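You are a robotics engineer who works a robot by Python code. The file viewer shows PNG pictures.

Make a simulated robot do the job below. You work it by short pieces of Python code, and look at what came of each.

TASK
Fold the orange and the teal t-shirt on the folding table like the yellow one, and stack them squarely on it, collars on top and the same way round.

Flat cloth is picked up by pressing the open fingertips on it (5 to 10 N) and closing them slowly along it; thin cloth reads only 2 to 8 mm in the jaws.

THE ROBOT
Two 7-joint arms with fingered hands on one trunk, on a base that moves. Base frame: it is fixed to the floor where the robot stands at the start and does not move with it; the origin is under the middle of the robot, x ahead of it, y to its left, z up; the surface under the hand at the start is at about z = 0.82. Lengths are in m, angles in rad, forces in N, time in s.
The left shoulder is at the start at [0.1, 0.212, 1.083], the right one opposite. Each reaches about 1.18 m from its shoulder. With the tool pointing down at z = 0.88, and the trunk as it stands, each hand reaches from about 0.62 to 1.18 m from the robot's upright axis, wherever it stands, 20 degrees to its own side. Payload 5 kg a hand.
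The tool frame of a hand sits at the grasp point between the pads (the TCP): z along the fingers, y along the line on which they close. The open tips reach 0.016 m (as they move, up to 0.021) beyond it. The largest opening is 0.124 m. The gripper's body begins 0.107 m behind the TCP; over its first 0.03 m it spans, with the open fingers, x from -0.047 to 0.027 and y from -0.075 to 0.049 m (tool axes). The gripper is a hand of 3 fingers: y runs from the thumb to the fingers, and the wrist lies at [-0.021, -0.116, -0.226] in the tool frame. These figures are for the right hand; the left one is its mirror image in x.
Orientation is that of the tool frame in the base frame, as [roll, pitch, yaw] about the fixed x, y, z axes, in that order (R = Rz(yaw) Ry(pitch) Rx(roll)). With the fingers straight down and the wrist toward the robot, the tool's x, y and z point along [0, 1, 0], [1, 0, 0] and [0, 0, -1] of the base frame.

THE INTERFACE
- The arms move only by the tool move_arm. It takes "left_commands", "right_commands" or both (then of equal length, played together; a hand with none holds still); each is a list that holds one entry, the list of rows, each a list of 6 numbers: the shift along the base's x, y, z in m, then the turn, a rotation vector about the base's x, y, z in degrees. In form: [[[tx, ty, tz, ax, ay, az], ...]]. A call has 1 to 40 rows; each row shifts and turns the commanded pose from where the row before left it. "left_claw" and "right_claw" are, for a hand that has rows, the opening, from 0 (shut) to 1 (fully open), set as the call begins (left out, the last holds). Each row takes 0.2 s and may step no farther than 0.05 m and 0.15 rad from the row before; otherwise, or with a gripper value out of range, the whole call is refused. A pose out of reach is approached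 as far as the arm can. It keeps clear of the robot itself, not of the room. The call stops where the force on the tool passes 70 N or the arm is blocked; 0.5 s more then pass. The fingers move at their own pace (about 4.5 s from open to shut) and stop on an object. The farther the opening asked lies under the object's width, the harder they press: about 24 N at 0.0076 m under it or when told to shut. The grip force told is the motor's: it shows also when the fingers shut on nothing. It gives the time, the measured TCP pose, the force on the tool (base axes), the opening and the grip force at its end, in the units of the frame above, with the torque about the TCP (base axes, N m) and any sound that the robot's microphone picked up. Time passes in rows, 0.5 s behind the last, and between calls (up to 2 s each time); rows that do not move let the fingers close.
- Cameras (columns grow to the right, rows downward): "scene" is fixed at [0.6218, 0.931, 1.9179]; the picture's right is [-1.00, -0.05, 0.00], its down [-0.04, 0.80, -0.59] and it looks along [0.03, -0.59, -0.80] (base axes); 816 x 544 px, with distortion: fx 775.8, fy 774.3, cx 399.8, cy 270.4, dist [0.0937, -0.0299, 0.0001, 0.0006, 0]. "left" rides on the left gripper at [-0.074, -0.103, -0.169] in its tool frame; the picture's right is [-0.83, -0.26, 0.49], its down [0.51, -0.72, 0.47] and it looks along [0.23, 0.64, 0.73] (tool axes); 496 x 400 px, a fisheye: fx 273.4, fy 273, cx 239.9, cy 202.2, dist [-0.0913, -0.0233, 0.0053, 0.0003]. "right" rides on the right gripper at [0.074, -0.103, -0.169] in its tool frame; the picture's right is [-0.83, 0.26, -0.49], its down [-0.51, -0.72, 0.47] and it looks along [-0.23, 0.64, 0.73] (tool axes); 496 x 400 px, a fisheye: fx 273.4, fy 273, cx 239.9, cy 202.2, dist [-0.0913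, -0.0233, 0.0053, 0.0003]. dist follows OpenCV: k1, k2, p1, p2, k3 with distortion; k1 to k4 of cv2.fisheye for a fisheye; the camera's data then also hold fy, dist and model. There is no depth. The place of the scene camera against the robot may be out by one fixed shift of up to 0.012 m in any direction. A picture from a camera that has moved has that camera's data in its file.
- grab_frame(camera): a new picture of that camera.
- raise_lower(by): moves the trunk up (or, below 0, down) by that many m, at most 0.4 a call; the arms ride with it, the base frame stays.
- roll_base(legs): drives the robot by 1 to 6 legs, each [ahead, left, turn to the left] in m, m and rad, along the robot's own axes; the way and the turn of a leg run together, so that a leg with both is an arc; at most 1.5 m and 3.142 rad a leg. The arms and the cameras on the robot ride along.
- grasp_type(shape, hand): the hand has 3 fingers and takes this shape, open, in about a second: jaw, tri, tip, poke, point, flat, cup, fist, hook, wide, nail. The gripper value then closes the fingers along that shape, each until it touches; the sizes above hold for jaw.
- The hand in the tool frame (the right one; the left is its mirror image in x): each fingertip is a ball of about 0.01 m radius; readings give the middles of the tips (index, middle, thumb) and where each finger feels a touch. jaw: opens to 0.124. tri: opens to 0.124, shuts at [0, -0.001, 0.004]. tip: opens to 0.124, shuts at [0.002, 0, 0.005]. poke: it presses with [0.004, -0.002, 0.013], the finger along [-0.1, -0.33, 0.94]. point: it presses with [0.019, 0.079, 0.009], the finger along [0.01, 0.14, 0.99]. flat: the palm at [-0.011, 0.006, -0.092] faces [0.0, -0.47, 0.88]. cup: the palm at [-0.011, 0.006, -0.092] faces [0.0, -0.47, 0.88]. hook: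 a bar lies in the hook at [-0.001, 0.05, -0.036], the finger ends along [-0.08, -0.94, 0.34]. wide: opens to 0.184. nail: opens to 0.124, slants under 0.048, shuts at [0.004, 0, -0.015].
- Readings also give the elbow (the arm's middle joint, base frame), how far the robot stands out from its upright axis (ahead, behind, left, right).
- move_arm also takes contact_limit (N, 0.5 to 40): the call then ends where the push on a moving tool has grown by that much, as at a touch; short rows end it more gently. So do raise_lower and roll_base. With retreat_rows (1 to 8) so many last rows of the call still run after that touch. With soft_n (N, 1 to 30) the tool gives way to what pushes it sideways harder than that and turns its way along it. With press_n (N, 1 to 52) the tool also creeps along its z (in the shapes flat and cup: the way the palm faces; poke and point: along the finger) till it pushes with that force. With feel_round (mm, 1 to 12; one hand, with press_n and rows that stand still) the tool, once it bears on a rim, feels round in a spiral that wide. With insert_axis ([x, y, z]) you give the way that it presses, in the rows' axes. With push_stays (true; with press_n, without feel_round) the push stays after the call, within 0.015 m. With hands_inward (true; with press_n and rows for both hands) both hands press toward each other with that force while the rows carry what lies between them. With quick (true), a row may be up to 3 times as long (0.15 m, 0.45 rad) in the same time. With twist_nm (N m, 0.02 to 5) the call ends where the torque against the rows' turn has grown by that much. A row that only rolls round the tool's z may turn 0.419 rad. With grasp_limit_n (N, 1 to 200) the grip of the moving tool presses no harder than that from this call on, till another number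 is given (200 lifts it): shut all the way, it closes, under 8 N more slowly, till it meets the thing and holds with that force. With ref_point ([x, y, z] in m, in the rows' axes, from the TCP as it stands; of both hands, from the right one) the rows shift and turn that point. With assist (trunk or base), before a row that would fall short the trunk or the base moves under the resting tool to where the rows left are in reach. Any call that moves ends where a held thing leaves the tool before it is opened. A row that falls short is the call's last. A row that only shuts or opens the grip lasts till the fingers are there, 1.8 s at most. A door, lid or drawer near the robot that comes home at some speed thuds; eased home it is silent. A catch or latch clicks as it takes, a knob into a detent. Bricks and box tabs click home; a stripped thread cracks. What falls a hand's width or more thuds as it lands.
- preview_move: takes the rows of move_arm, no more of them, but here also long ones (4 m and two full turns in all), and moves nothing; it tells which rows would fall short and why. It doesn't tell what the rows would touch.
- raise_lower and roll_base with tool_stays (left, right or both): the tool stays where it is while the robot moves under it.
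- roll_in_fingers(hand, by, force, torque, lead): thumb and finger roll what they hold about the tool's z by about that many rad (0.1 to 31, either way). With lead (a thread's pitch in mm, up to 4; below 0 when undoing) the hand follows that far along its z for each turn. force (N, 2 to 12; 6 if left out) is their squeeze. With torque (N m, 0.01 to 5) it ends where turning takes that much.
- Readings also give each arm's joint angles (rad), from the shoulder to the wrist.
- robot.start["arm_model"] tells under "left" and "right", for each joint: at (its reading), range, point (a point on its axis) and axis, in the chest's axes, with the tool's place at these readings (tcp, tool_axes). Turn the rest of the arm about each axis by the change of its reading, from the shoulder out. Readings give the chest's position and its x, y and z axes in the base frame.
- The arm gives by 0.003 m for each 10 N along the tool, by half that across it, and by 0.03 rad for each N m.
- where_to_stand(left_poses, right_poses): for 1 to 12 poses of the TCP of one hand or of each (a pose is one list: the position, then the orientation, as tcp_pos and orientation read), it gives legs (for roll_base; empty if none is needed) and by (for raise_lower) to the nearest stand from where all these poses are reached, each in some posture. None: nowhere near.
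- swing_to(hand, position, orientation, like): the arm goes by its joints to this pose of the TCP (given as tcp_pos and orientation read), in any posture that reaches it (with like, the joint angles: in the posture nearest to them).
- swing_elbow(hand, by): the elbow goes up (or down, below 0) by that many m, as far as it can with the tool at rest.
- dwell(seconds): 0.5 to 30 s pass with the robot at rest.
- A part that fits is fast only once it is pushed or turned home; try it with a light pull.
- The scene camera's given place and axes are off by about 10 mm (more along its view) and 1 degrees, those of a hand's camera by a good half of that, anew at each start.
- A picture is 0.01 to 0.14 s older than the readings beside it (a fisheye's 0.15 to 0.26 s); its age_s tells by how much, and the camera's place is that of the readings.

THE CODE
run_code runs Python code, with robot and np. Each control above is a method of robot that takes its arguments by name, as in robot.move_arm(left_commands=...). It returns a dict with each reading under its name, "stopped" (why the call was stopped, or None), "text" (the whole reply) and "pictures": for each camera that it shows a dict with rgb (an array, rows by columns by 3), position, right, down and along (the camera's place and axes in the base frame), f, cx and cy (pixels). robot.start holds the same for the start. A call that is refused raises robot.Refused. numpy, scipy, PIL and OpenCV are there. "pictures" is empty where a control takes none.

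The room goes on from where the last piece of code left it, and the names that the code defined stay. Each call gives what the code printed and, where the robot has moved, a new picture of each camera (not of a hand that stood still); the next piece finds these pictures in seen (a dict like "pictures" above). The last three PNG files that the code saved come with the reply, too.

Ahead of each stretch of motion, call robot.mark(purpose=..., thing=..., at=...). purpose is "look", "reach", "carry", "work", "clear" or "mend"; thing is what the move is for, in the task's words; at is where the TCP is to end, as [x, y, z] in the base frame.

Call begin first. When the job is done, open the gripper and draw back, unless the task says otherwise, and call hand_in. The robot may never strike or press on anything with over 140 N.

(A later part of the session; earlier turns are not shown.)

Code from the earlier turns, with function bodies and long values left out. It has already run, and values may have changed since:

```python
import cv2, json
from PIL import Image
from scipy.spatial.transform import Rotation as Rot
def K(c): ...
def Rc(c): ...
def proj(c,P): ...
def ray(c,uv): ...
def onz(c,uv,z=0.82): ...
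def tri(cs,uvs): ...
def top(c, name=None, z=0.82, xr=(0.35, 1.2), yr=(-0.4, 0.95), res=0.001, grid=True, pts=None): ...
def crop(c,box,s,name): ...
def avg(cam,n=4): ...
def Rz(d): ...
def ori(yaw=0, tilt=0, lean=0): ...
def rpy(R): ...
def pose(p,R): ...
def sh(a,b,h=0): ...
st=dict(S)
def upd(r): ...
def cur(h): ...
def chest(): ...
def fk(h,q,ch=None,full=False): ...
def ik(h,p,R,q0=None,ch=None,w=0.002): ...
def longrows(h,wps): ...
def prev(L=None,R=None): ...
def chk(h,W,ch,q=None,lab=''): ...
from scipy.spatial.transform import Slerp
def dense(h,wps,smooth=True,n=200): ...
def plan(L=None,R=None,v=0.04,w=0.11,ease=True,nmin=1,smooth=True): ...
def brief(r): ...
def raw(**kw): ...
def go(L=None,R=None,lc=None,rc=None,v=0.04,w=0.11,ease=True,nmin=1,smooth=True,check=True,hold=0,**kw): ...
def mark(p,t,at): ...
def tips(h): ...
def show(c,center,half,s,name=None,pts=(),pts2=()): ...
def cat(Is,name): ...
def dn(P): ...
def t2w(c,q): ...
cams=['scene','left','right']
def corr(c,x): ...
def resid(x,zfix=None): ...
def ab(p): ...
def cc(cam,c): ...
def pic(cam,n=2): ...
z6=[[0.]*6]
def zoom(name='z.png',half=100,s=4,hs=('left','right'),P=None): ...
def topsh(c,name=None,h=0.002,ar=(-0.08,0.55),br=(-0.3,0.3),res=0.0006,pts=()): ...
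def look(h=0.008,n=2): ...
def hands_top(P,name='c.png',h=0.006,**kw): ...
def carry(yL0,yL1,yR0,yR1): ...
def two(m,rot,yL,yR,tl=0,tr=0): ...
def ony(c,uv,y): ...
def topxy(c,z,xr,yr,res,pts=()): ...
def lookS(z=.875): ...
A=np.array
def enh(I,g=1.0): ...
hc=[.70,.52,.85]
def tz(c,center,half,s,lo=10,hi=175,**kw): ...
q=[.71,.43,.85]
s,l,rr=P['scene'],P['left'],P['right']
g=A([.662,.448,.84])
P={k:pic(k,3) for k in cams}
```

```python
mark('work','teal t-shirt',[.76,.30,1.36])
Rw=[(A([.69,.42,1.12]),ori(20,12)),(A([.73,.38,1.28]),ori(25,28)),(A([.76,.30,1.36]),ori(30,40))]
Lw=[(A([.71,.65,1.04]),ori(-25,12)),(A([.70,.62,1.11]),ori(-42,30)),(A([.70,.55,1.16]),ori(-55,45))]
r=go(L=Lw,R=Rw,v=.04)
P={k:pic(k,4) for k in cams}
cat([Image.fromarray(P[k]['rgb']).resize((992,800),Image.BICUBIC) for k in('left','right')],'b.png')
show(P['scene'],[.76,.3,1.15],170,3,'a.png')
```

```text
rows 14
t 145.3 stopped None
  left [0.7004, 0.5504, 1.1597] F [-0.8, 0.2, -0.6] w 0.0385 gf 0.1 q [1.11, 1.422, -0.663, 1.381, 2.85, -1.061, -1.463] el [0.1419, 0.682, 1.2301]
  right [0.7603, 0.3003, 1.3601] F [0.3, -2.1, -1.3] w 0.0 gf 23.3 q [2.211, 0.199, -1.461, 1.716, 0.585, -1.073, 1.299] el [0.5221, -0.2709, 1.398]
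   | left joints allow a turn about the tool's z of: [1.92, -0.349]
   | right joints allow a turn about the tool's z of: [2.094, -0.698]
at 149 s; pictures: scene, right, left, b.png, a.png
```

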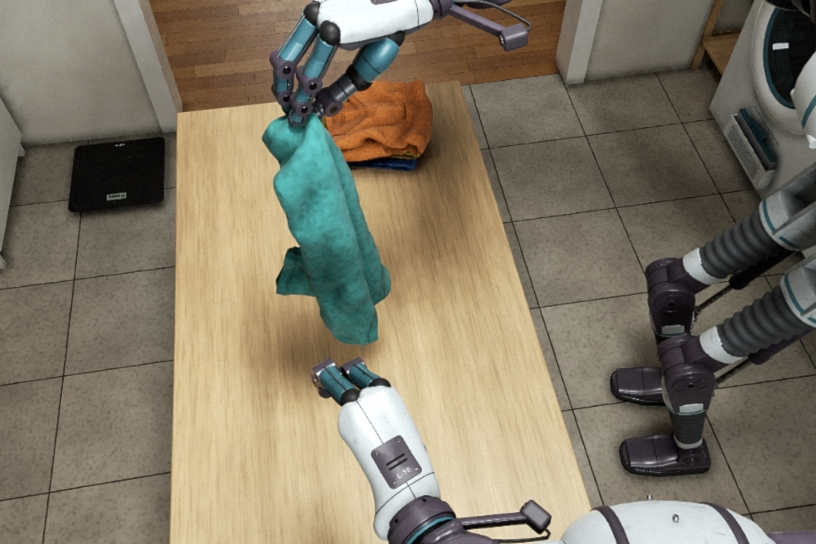

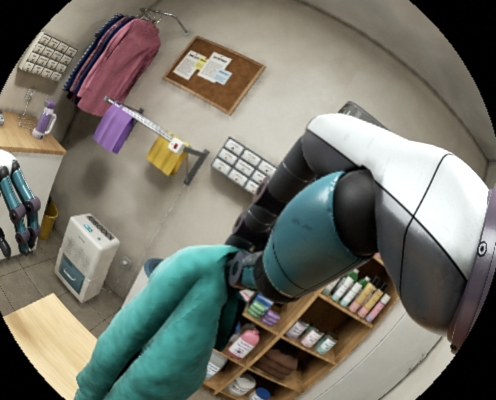

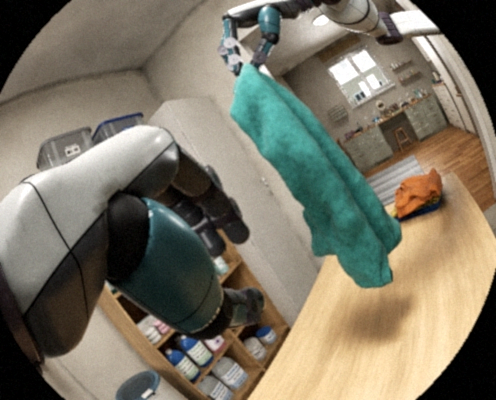

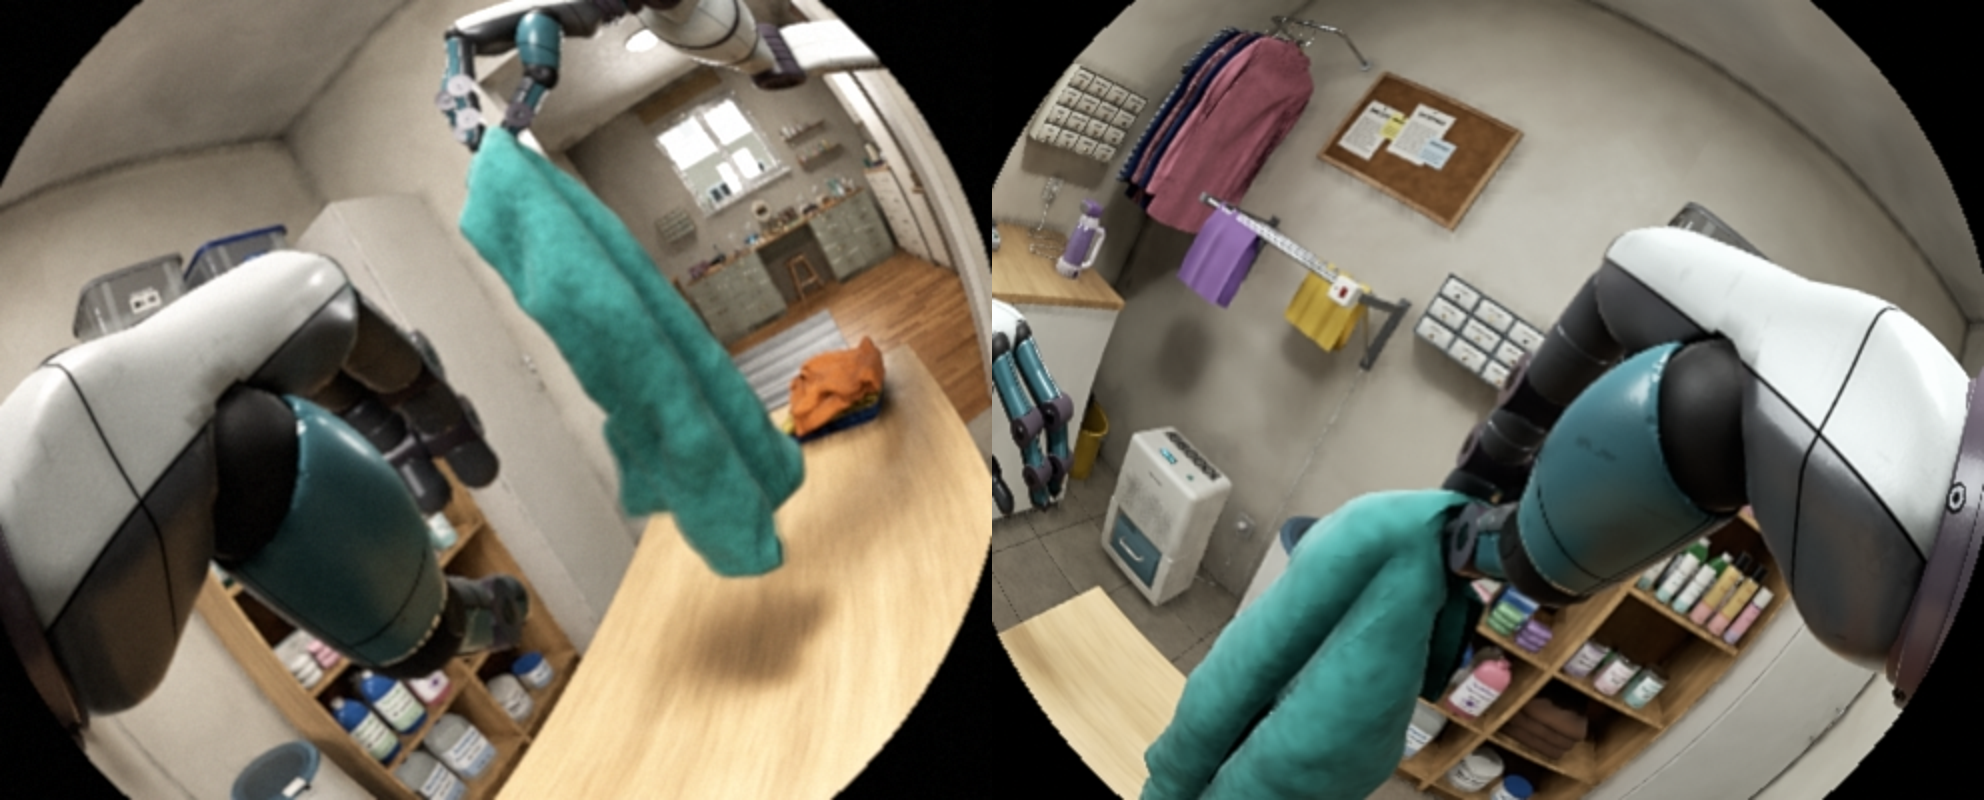

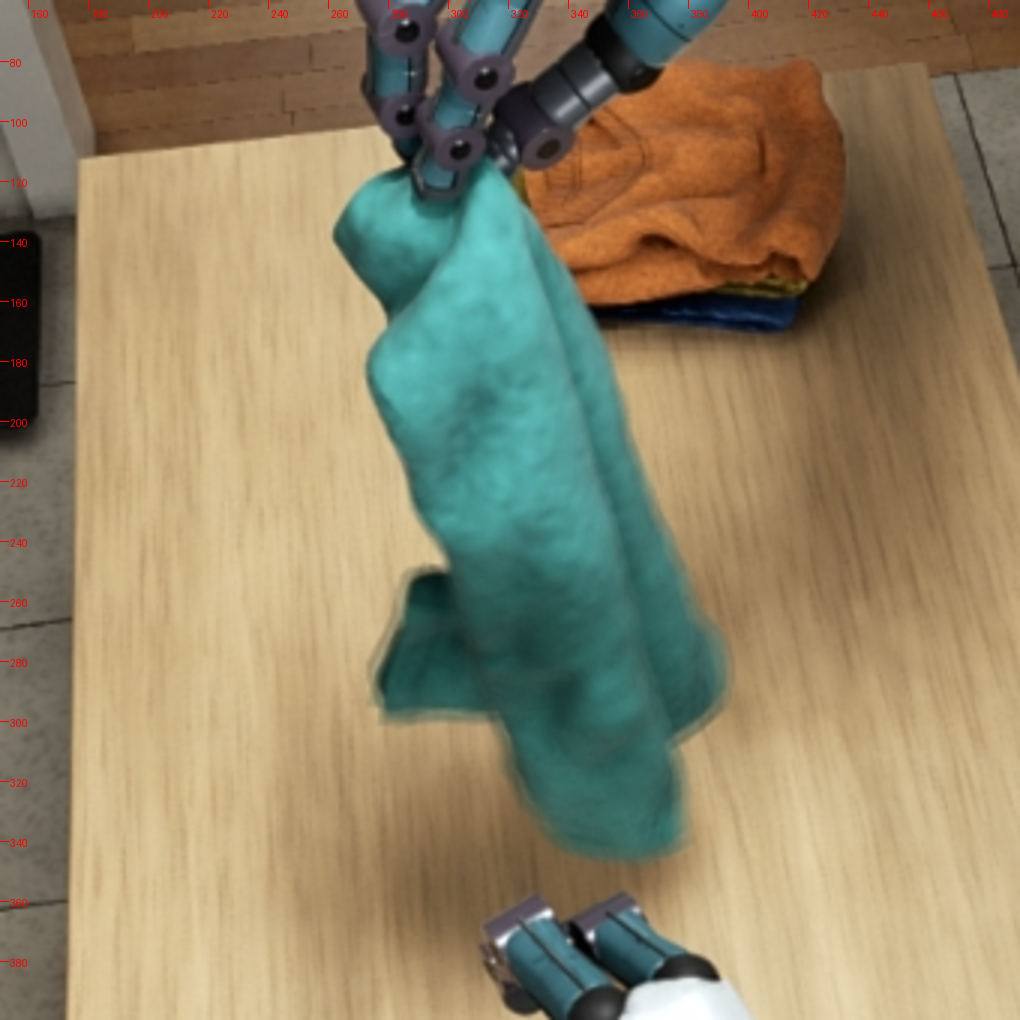

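```python
Rw=[(A([.75,.30,1.36]),ori(80,35)),(A([.74,.30,1.36]),ori(130,25))]
prev(R=Rw)
mark('work','teal t-shirt',[.74,.30,1.36])
r=go(R=Rw,w=.10,hold=6)
def two_views(n=1,cs=[.75,.3,1.12]):
    P={k:pic(k,n) for k in cams}
    show(P['scene'],cs,170,3,'a.png');show(P['left'],cs,150,4,'b.png');return P
P=two_views()
```

```text
right hand would fall short: row 2 (row 2: the arm is stretched; short by 0.001 m and 0.07 rad; no clear posture reaches the last pose from here; it does with the base 0.1 m ahead and 0.0 to the left; it does with the tool turned by [0.297, -0.367, -0.227] rad about the base axes; with assist the robot looks for a place from which the rows are in reach)
right fingertips at the last pose, as now bent (base frame): [[0.729, 0.302, 1.358], [0.746, 0.315, 1.358], [0.746, 0.292, 1.351]]
rows 26
t 154.7 stopped None
  left [0.7004, 0.5506, 1.1595] F [-0.7, 0.3, -0.9] w 0.0385 gf 0.1 q [1.112, 1.422, -0.663, 1.381, 2.85, -1.063, -1.463] el [0.1419, 0.682, 1.2301]
  right [0.739, 0.3002, 1.3597] F [0.6, 1.4, -0.7] w 0.0 gf 24.3 q [2.217, -0.337, -1.133, 0.155, 2.393, -1.824, -1.386] el [0.4852, -0.023, 1.402]
   | left_mean force: [-0.67, 0.2, -0.83]
   | right_mean force: [0.63, 1.33, -0.93]
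   | right joints allow a turn about the tool's z of: [0.0, 0.0]
at 156 s; pictures: scene, right, a.png, b.png
```

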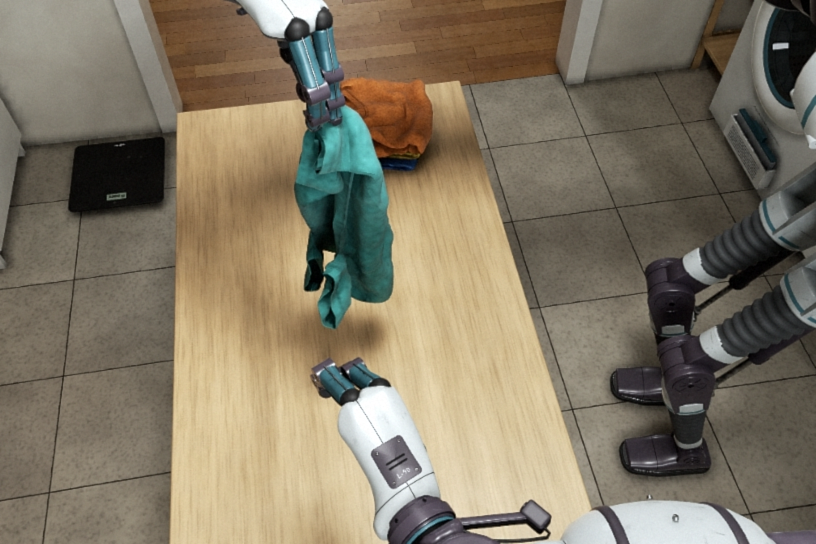

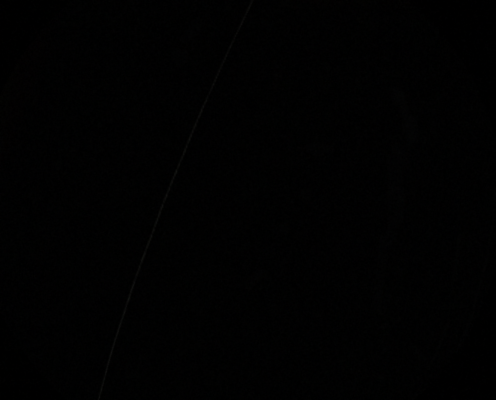

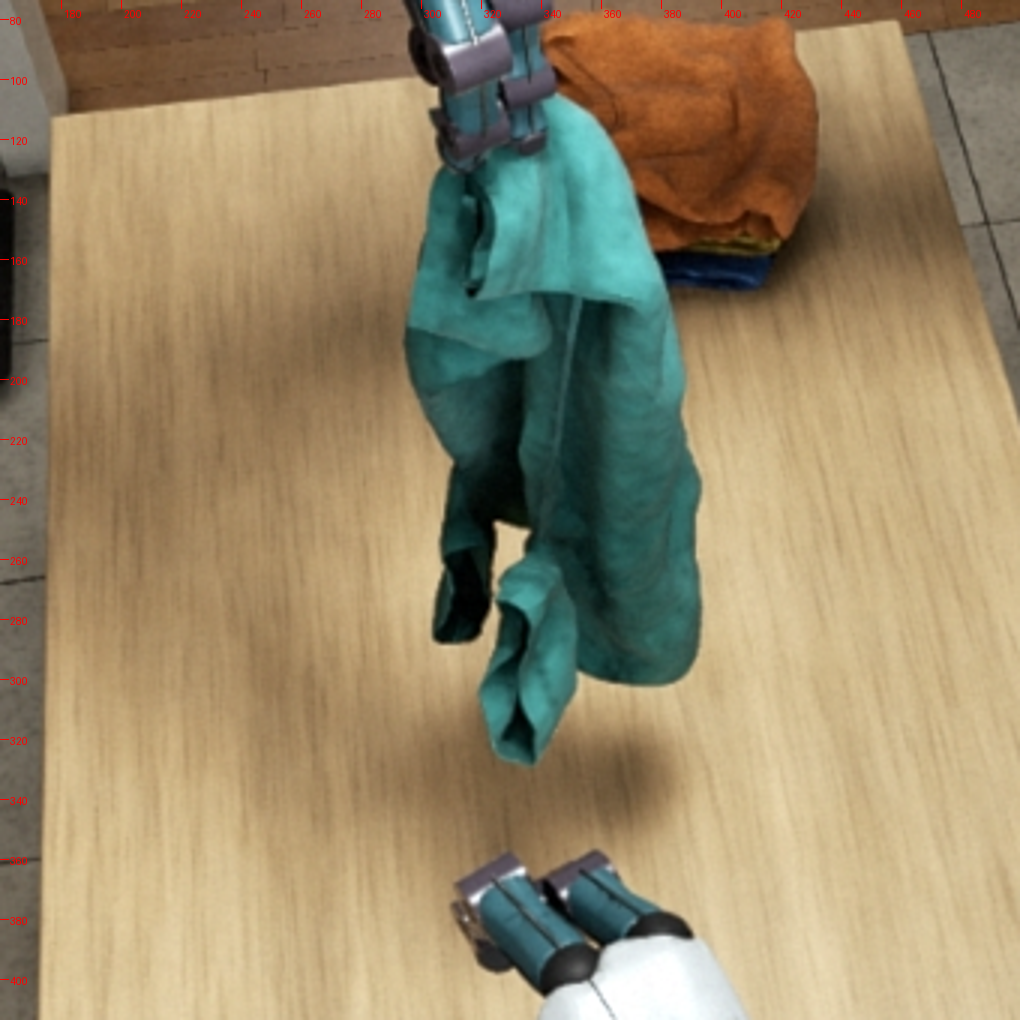

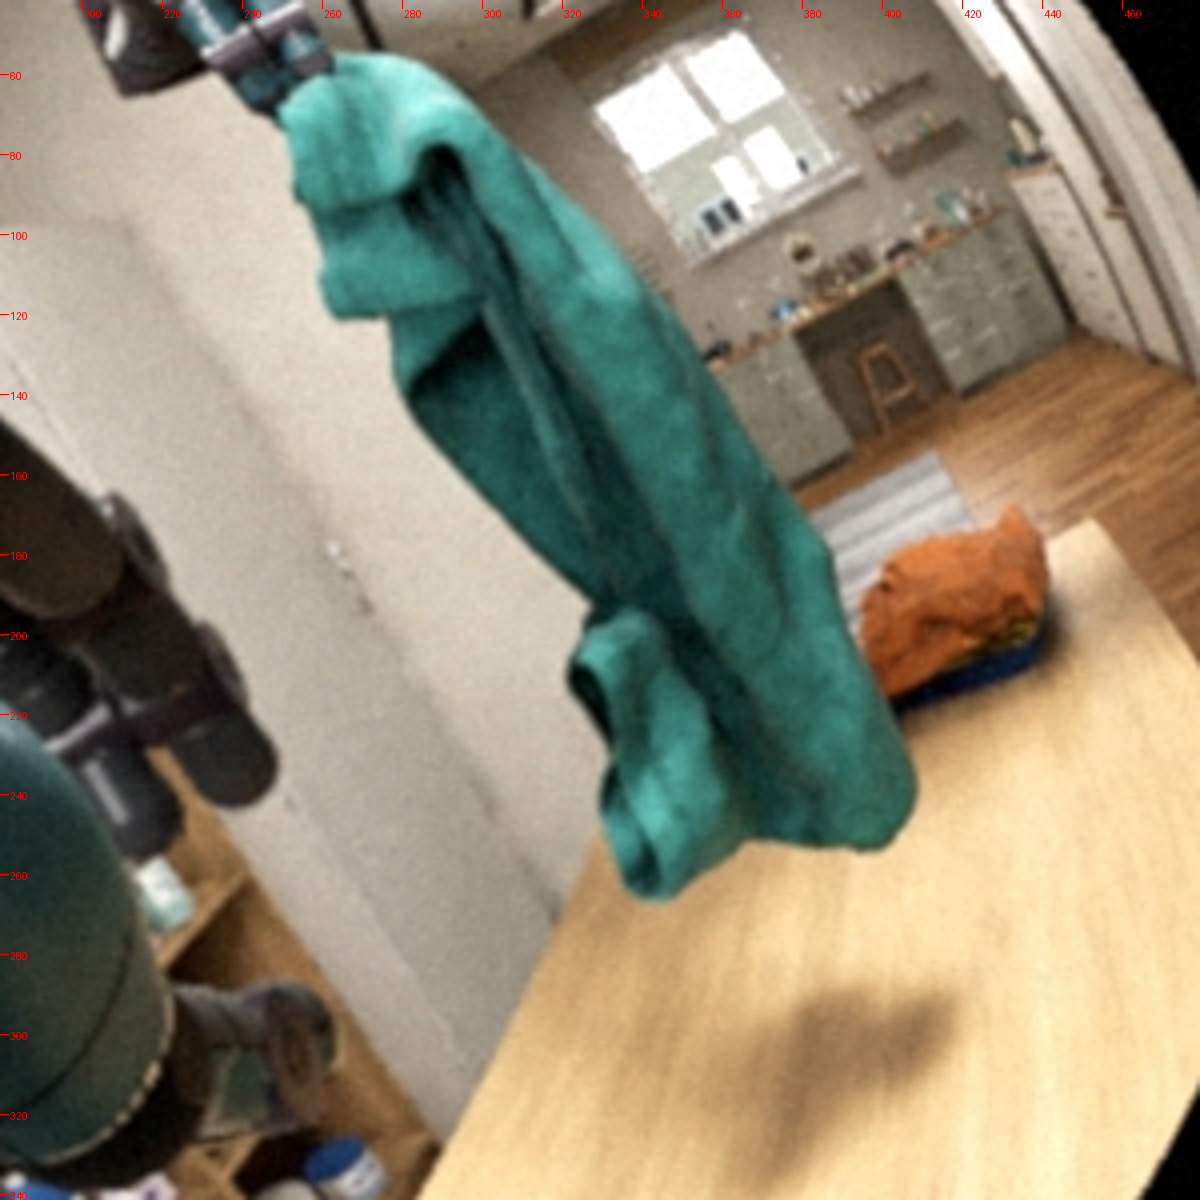

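```python
P={k:pic(k,4) for k in ('scene','left')}
q=[.74,.33,1.30]
cat([tz(P['scene'],q,62,7,hi=200),tz(P['left'],q,54,8,hi=200)],'a.png')
s,l=P['scene'],P['left']
for n,uv in (('A',[(317,172),(255,92)]),('A seam',[(345,171),(276,91)]),('B1',[(297,183),(262,119)]),('B2',[(338,192),(262,119)]),('B3',[(338,192),(299,115)]),('cuff top',[(328,273),(323,207)]),('cuff bot',[(336,328),(345,265)]),('bottom',[(382,301),(398,253)])):
    p,e=tri([s,l],uv);print(n,p.round(3),e)
print(l['position'],st['right_joint angles'])
```

```text
A [0.744 0.342 1.306] [0.0022, 0.0022]
A seam [0.718 0.329 1.291] [0.0015, 0.0015]
B1 [0.772 0.327 1.271] [0.0024, 0.0024]
B2 [0.736 0.352 1.27 ] [0.0139, 0.0139]
B3 [0.725 0.314 1.245] [0.0054, 0.0054]
cuff top [0.749 0.343 1.116] [0.0011, 0.0011]
cuff bot [0.742 0.373 1.03 ] [0.0016, 0.0016]
bottom [0.686 0.292 0.977] [0.0004, 0.0004]
[0.5350215  0.65934675 1.21088999] [2.217, -0.337, -1.133, 0.155, 2.393, -1.824, -1.386]
at 156 s; pictures: a.png
```

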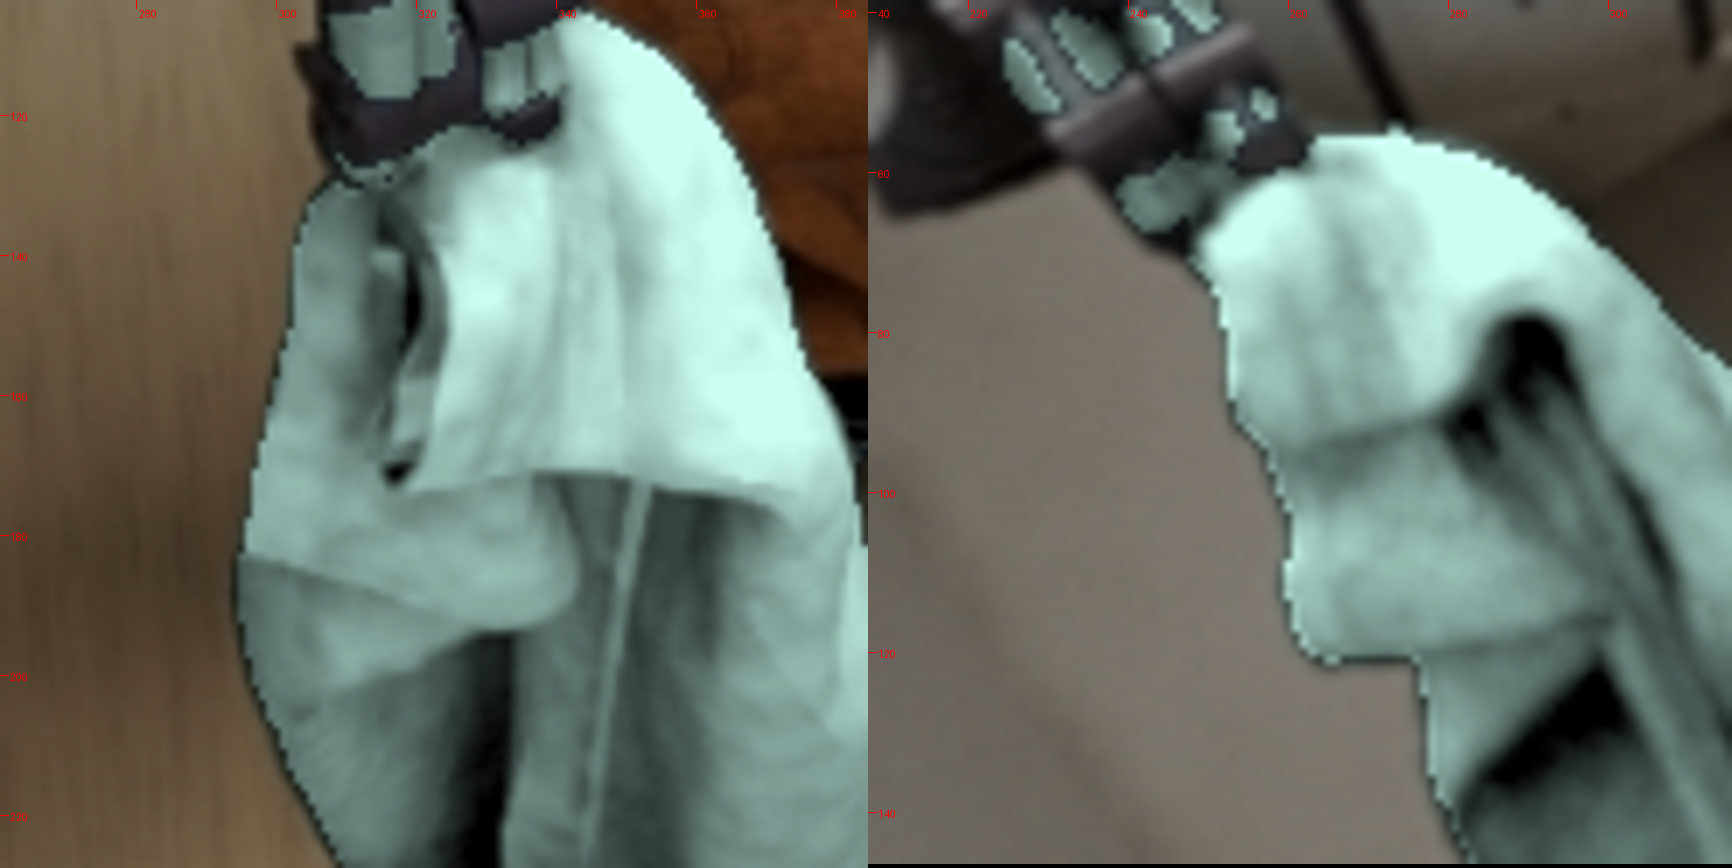

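```python
RL=ori(-12,0,-70)
gA=A([.737,.338,1.309])
Lw=[(A([.72,.50,1.23]),Slerp([0,1],Rot.from_matrix([cur('left')[1],RL]))(.6).as_matrix()),(gA-0.05*RL[:,2],RL)]
prev(L=Lw+[(gA,RL)])
mark('reach','teal t-shirt',gA)
r=go(L=Lw,lc=.4)
P={k:pic(k,2) for k in ('scene','left')}
cat([show(P['scene'],gA,80,5,pts2=[gA]),show(P['left'],gA,100,4,pts2=[gA,*(tips('left')+0.05*RL[:,2])])],'a.png')
```

```text
every row is in reach
left fingertips at the last pose, as now bent (base frame): [[0.763, 0.324, 1.315], [0.764, 0.332, 1.294], [0.708, 0.341, 1.308]]
rows 15
t 159.2 stopped None
  left [0.746, 0.3839, 1.3261] F [-0.9, 0.3, -1.1] w 0.0489 gf 0.0 q [1.574, 1.164, -0.768, 1.405, 2.382, -1.166, 0.37] el [0.2662, 0.6409, 1.222]
  right [0.7392, 0.2992, 1.3596] F [0.3, 1.2, -0.8] w 0.0 gf 23.6 q [2.218, -0.337, -1.133, 0.154, 2.393, -1.826, -1.386] el [0.4852, -0.023, 1.402]
   | left joints allow a turn about the tool's z of: [1.745, -1.745]
at 159 s; pictures: scene, left, a.png
```

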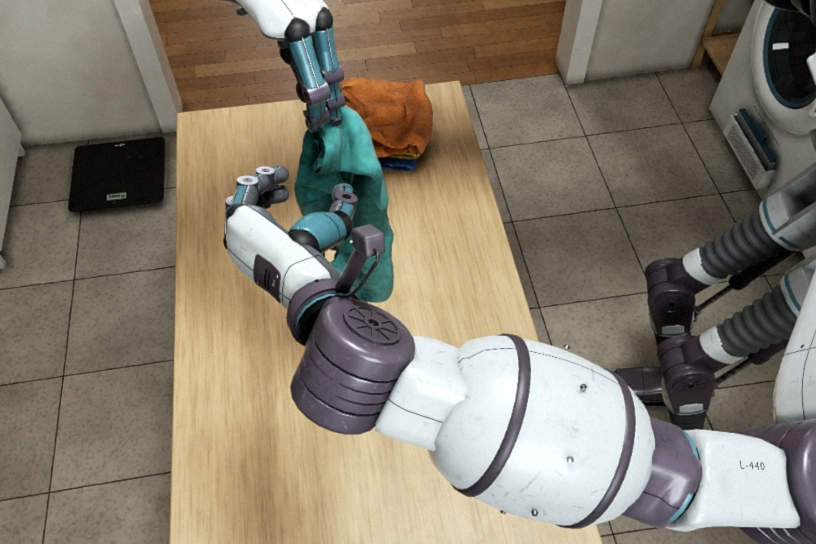

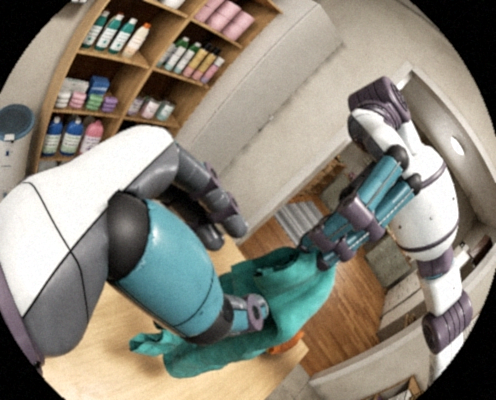

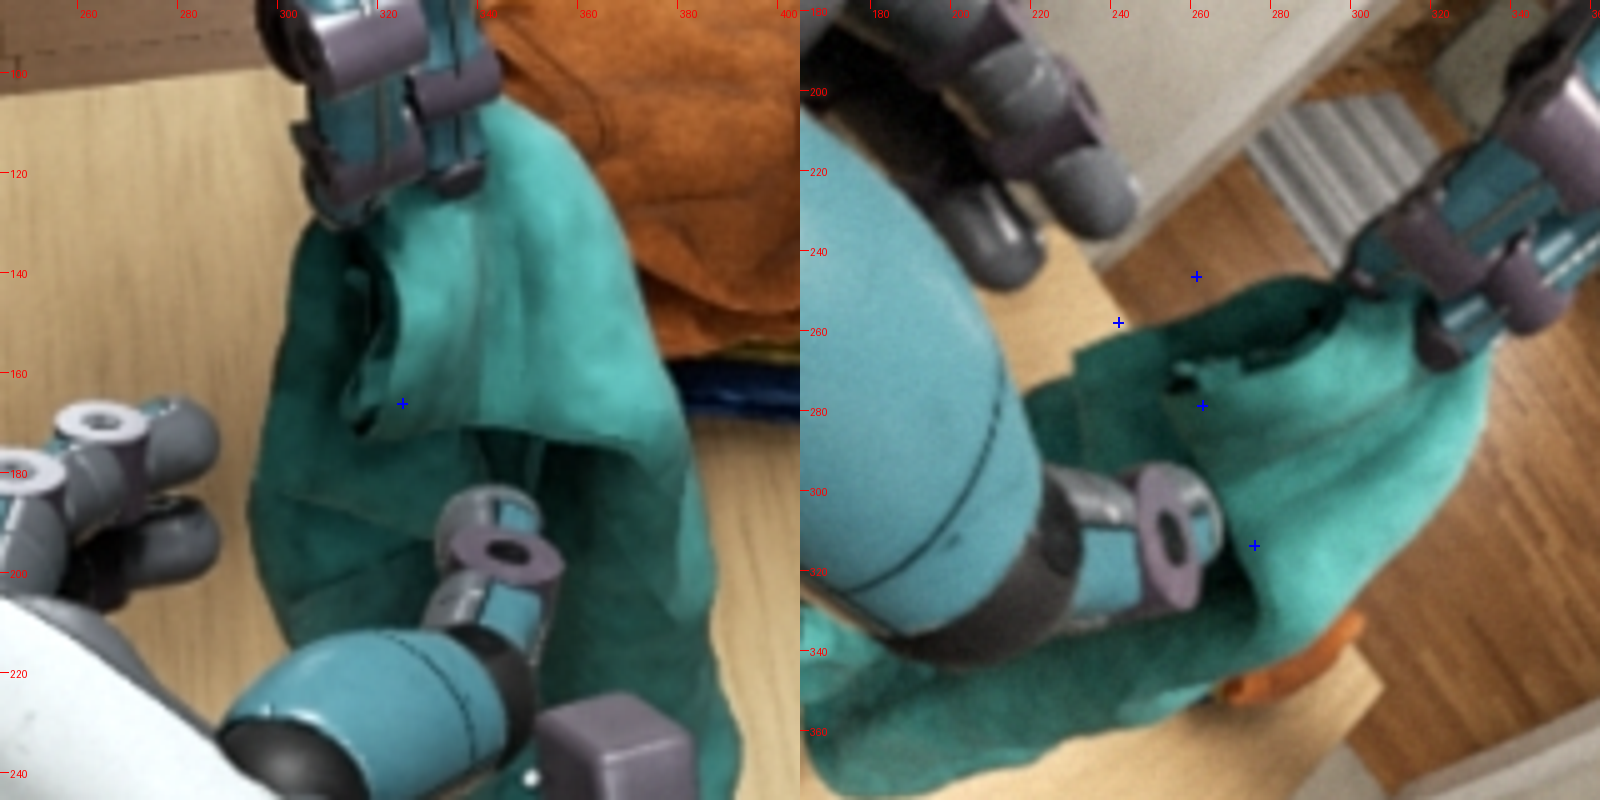

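```python
pA,e=tri([P['scene'],P['left']],[(316.5,172),(254,275)]);print(pA,e)
print(tri([P['scene'],P['left']],[(297,182),(231,265)]))
gA=pA+A([-.006,-.001,.004])
mark('reach','teal t-shirt',gA)
r=go(L=[(gA,RL)],v=.02,lc=.33)
r=raw(left_commands=[z6*7],left_claw=0)
print(st['left_fingertips'])
P={k:pic(k,2) for k in ('scene','left')}
cat([show(P['scene'],gA,80,5),show(P['left'],gA,100,4)],'a.png')
```

```text
[0.74596545 0.33984739 1.3024175 ] [0.0012, 0.0012]
(array([0.77298661, 0.32892715, 1.27334271]), [0.0008, 0.0008])
rows 5
t 160.8 stopped None
  left [0.7402, 0.3387, 1.3063] F [-0.7, 0.0, -0.9] w 0.0395 gf 0.1 q [1.543, 1.18, -0.799, 1.522, 2.367, -1.051, 0.401] el [0.2591, 0.6442, 1.218]
  right [0.739, 0.2993, 1.3598] F [0.7, 1.3, -0.8] w 0.0 gf 24.1 q [2.217, -0.337, -1.133, 0.152, 2.393, -1.826, -1.388] el [0.4852, -0.023, 1.402]
   | left joints allow a turn about the tool's z of: [1.92, -2.094]
t 164.2 stopped None
  left [0.7405, 0.3387, 1.3065] F [-0.9, -0.4, -0.6] w 0.0 gf 24.1 q [1.543, 1.178, -0.799, 1.522, 2.367, -1.051, 0.401] el [0.2591, 0.6442, 1.218]
  right [0.7393, 0.2993, 1.3595] F [0.7, 1.3, -1.1] w 0.0 gf 24.0 q [2.217, -0.337, -1.133, 0.152, 2.393, -1.826, -1.388] el [0.4852, -0.023, 1.402]
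   | left_mean force: [-0.84, -0.15, -0.75]
   | right_mean force: [0.63, 1.33, -0.93]
   | left joints allow a turn about the tool's z of: [1.92, -2.094]
[[-0.0068, 0.0078, 0.0061], [0.0149, 0.0031, 0.0039], [0.0026, -0.0094, 0.0028]]
at 164 s; pictures: scene, left, a.png
```

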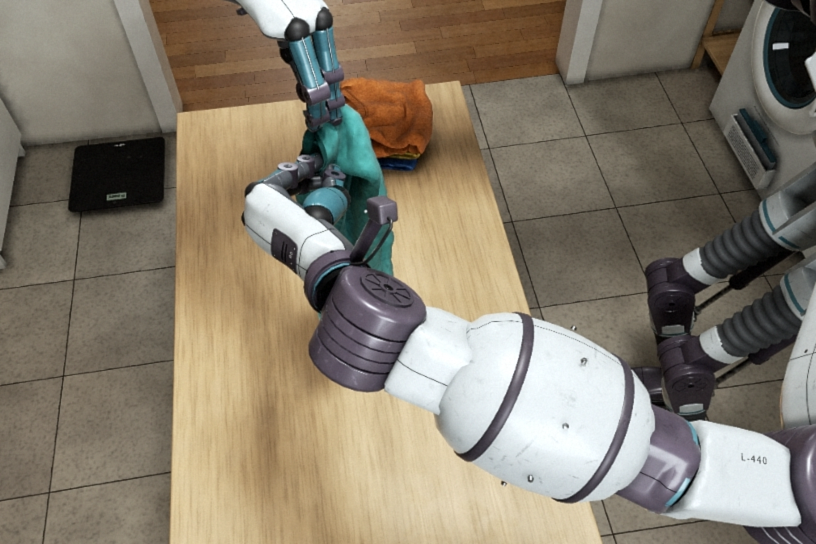

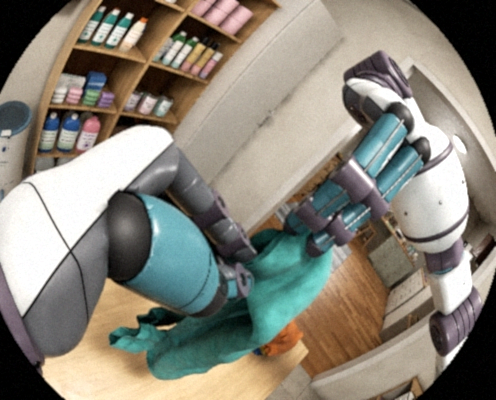

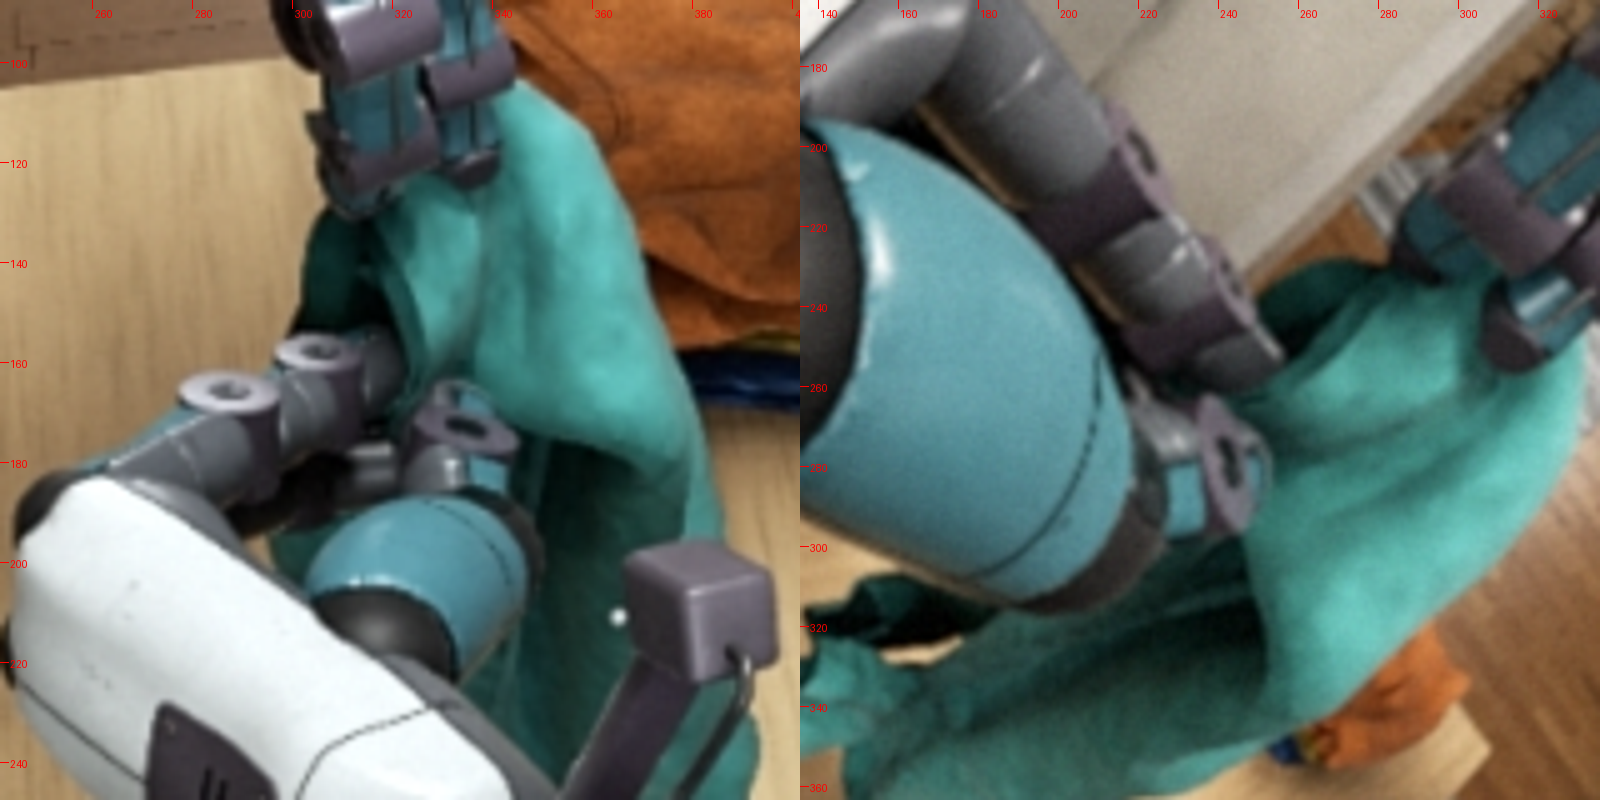

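```python
pr,Rr_=cur('right')
mark('clear','teal t-shirt',pr+[0,-.02,0])
r=go(R=[(pr+[-.002,-.012,.004],Rr_)],rc=.25,nmin=5,ease=False)
RR=ori(12,0,60)
Rw=[(A([.73,.22,1.39]),ori(110,20)),(A([.74,.10,1.30]),ori(55,10,20)),(A([.75,.10,1.12]),RR)]
Lw=[(A([.74,.35,1.325]),RL),(A([.745,.36,1.39]),ori(-10,0,-62)),(A([.75,.35,1.42]),ori(-8,0,-55))]
mark('reach','teal t-shirt',Rw[-1][0])
r=go(L=Lw,R=Rw,rc=.45,hold=5,w=.13)
P={k:pic(k,1) for k in cams}
show(P['scene'],[.75,.33,1.12],170,3,'a.png')
cat([Image.fromarray(P[k]['rgb']).resize((992,800),Image.BICUBIC) for k in('left','right')],'b.png')
```

```text
rows 5
t 165.7 stopped None
  left [0.7405, 0.3388, 1.3064] F [-0.8, 0.1, -0.8] w 0.0 gf 24.6 q [1.541, 1.178, -0.801, 1.522, 2.367, -1.051, 0.401] el [0.2589, 0.644, 1.219]
  right [0.7372, 0.2876, 1.3639] F [0.8, 1.3, -0.4] w 0.0317 gf 0.1 q [2.18, -0.225, -1.176, 0.375, 2.443, -1.747, -1.311] el [0.507, -0.072, 1.3901]
   | right joints allow a turn about the tool's z of: [3.316, 0.0]
rows 25
t 171.3 stopped None
  left [0.7497, 0.35, 1.4201] F [-0.7, -0.2, -1.2] w 0.0 gf 24.0 q [1.885, 1.105, -0.867, 1.44, 2.068, -1.264, 0.592] el [0.3009, 0.6269, 1.283]
  right [0.7496, 0.1004, 1.1199] F [0.8, 0.8, -0.9] w 0.0541 gf 0.1 q [2.288, 0.62, -2.136, 1.801, 2.142, 0.01, 0.846] el [0.4539, -0.465, 1.388]
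   | left_mean force: [-0.78, -0.24, -1.21]
   | right_mean force: [0.89, 0.68, -1.02]
   | left joints allow a turn about the tool's z of: [1.92, -1.92]
   | right joints allow a turn about the tool's z of: [2.793, -3.491]
at 172 s; pictures: scene, right, left, a.png, b.png
```

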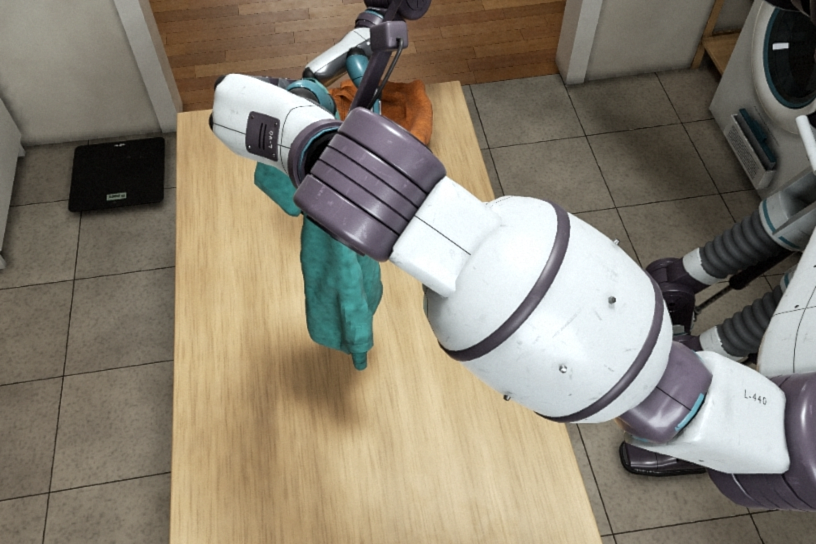

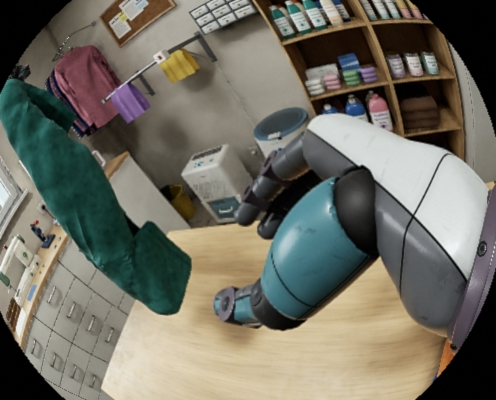

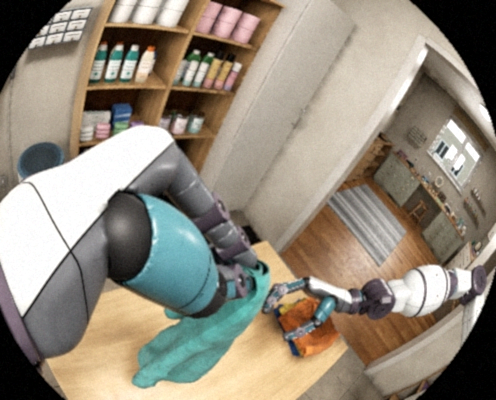

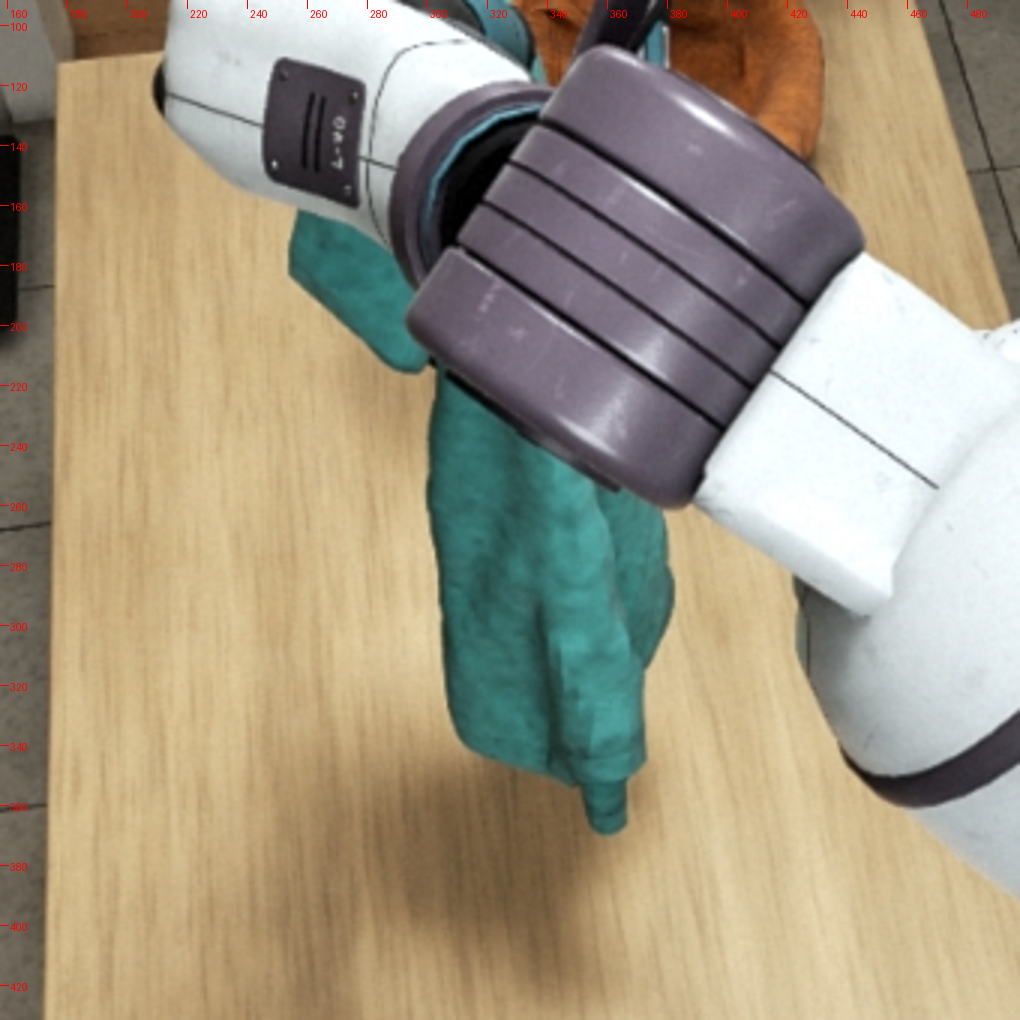

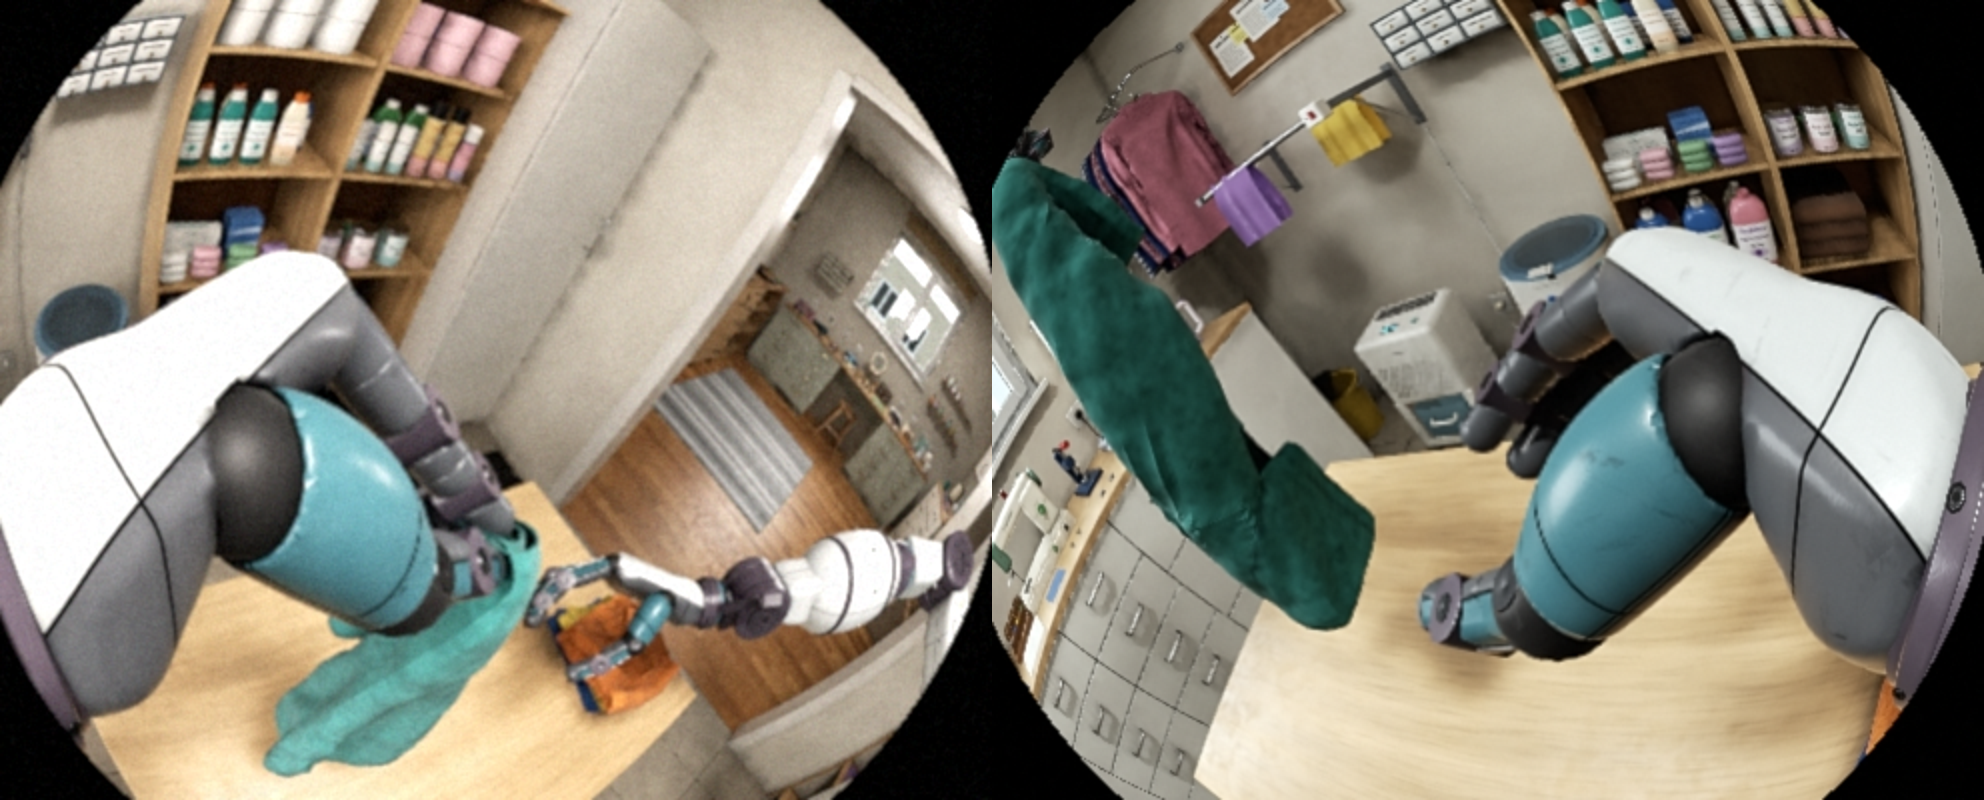

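```python
P={k:pic(k,4) for k in cams}
s,l,rr=P['scene'],P['left'],P['right']
cat([tz(rr,[.76,.33,1.15],130,4,lo=5,hi=110),tz(l,[.75,.33,1.2],90,5,hi=220)],'a.png')
for n,cs,uv in (('flap1',[s,rr],[(254,182),(75,118)]),('flap2',[s,rr],[(296,215),(68,131)]),('bottom',[s,l,rr],[(361,369),(140,385),(168,314)]),('bottom2',[s,rr],[(314,340),(168,314)]),('bottom3',[s,rr],[(314,340),(191,260)]),('flap2l',[s,l],[(296,215),(167,314)])):
    p,e=tri(cs,uv);print(n,p.round(3),e)
print(rr['position'],l['position'])
```

```text
flap1 [0.818 0.343 1.286] [0.0009, 0.0009]
flap2 [0.786 0.364 1.27 ] [0.0182, 0.0182]
bottom [0.706 0.388 0.918] [0.0142, 0.0138, 0.0089]
bottom2 [0.74  0.349 0.951] [0.0437, 0.0437]
bottom3 [0.795 0.349 0.96 ] [0.0125, 0.0125]
flap2l [0.773 0.365 1.256] [0.0011, 0.0011]
[ 0.66857594 -0.02894405  1.2656634 ] [0.66950327 0.45785592 1.57382844]
at 172 s; pictures: a.png
```

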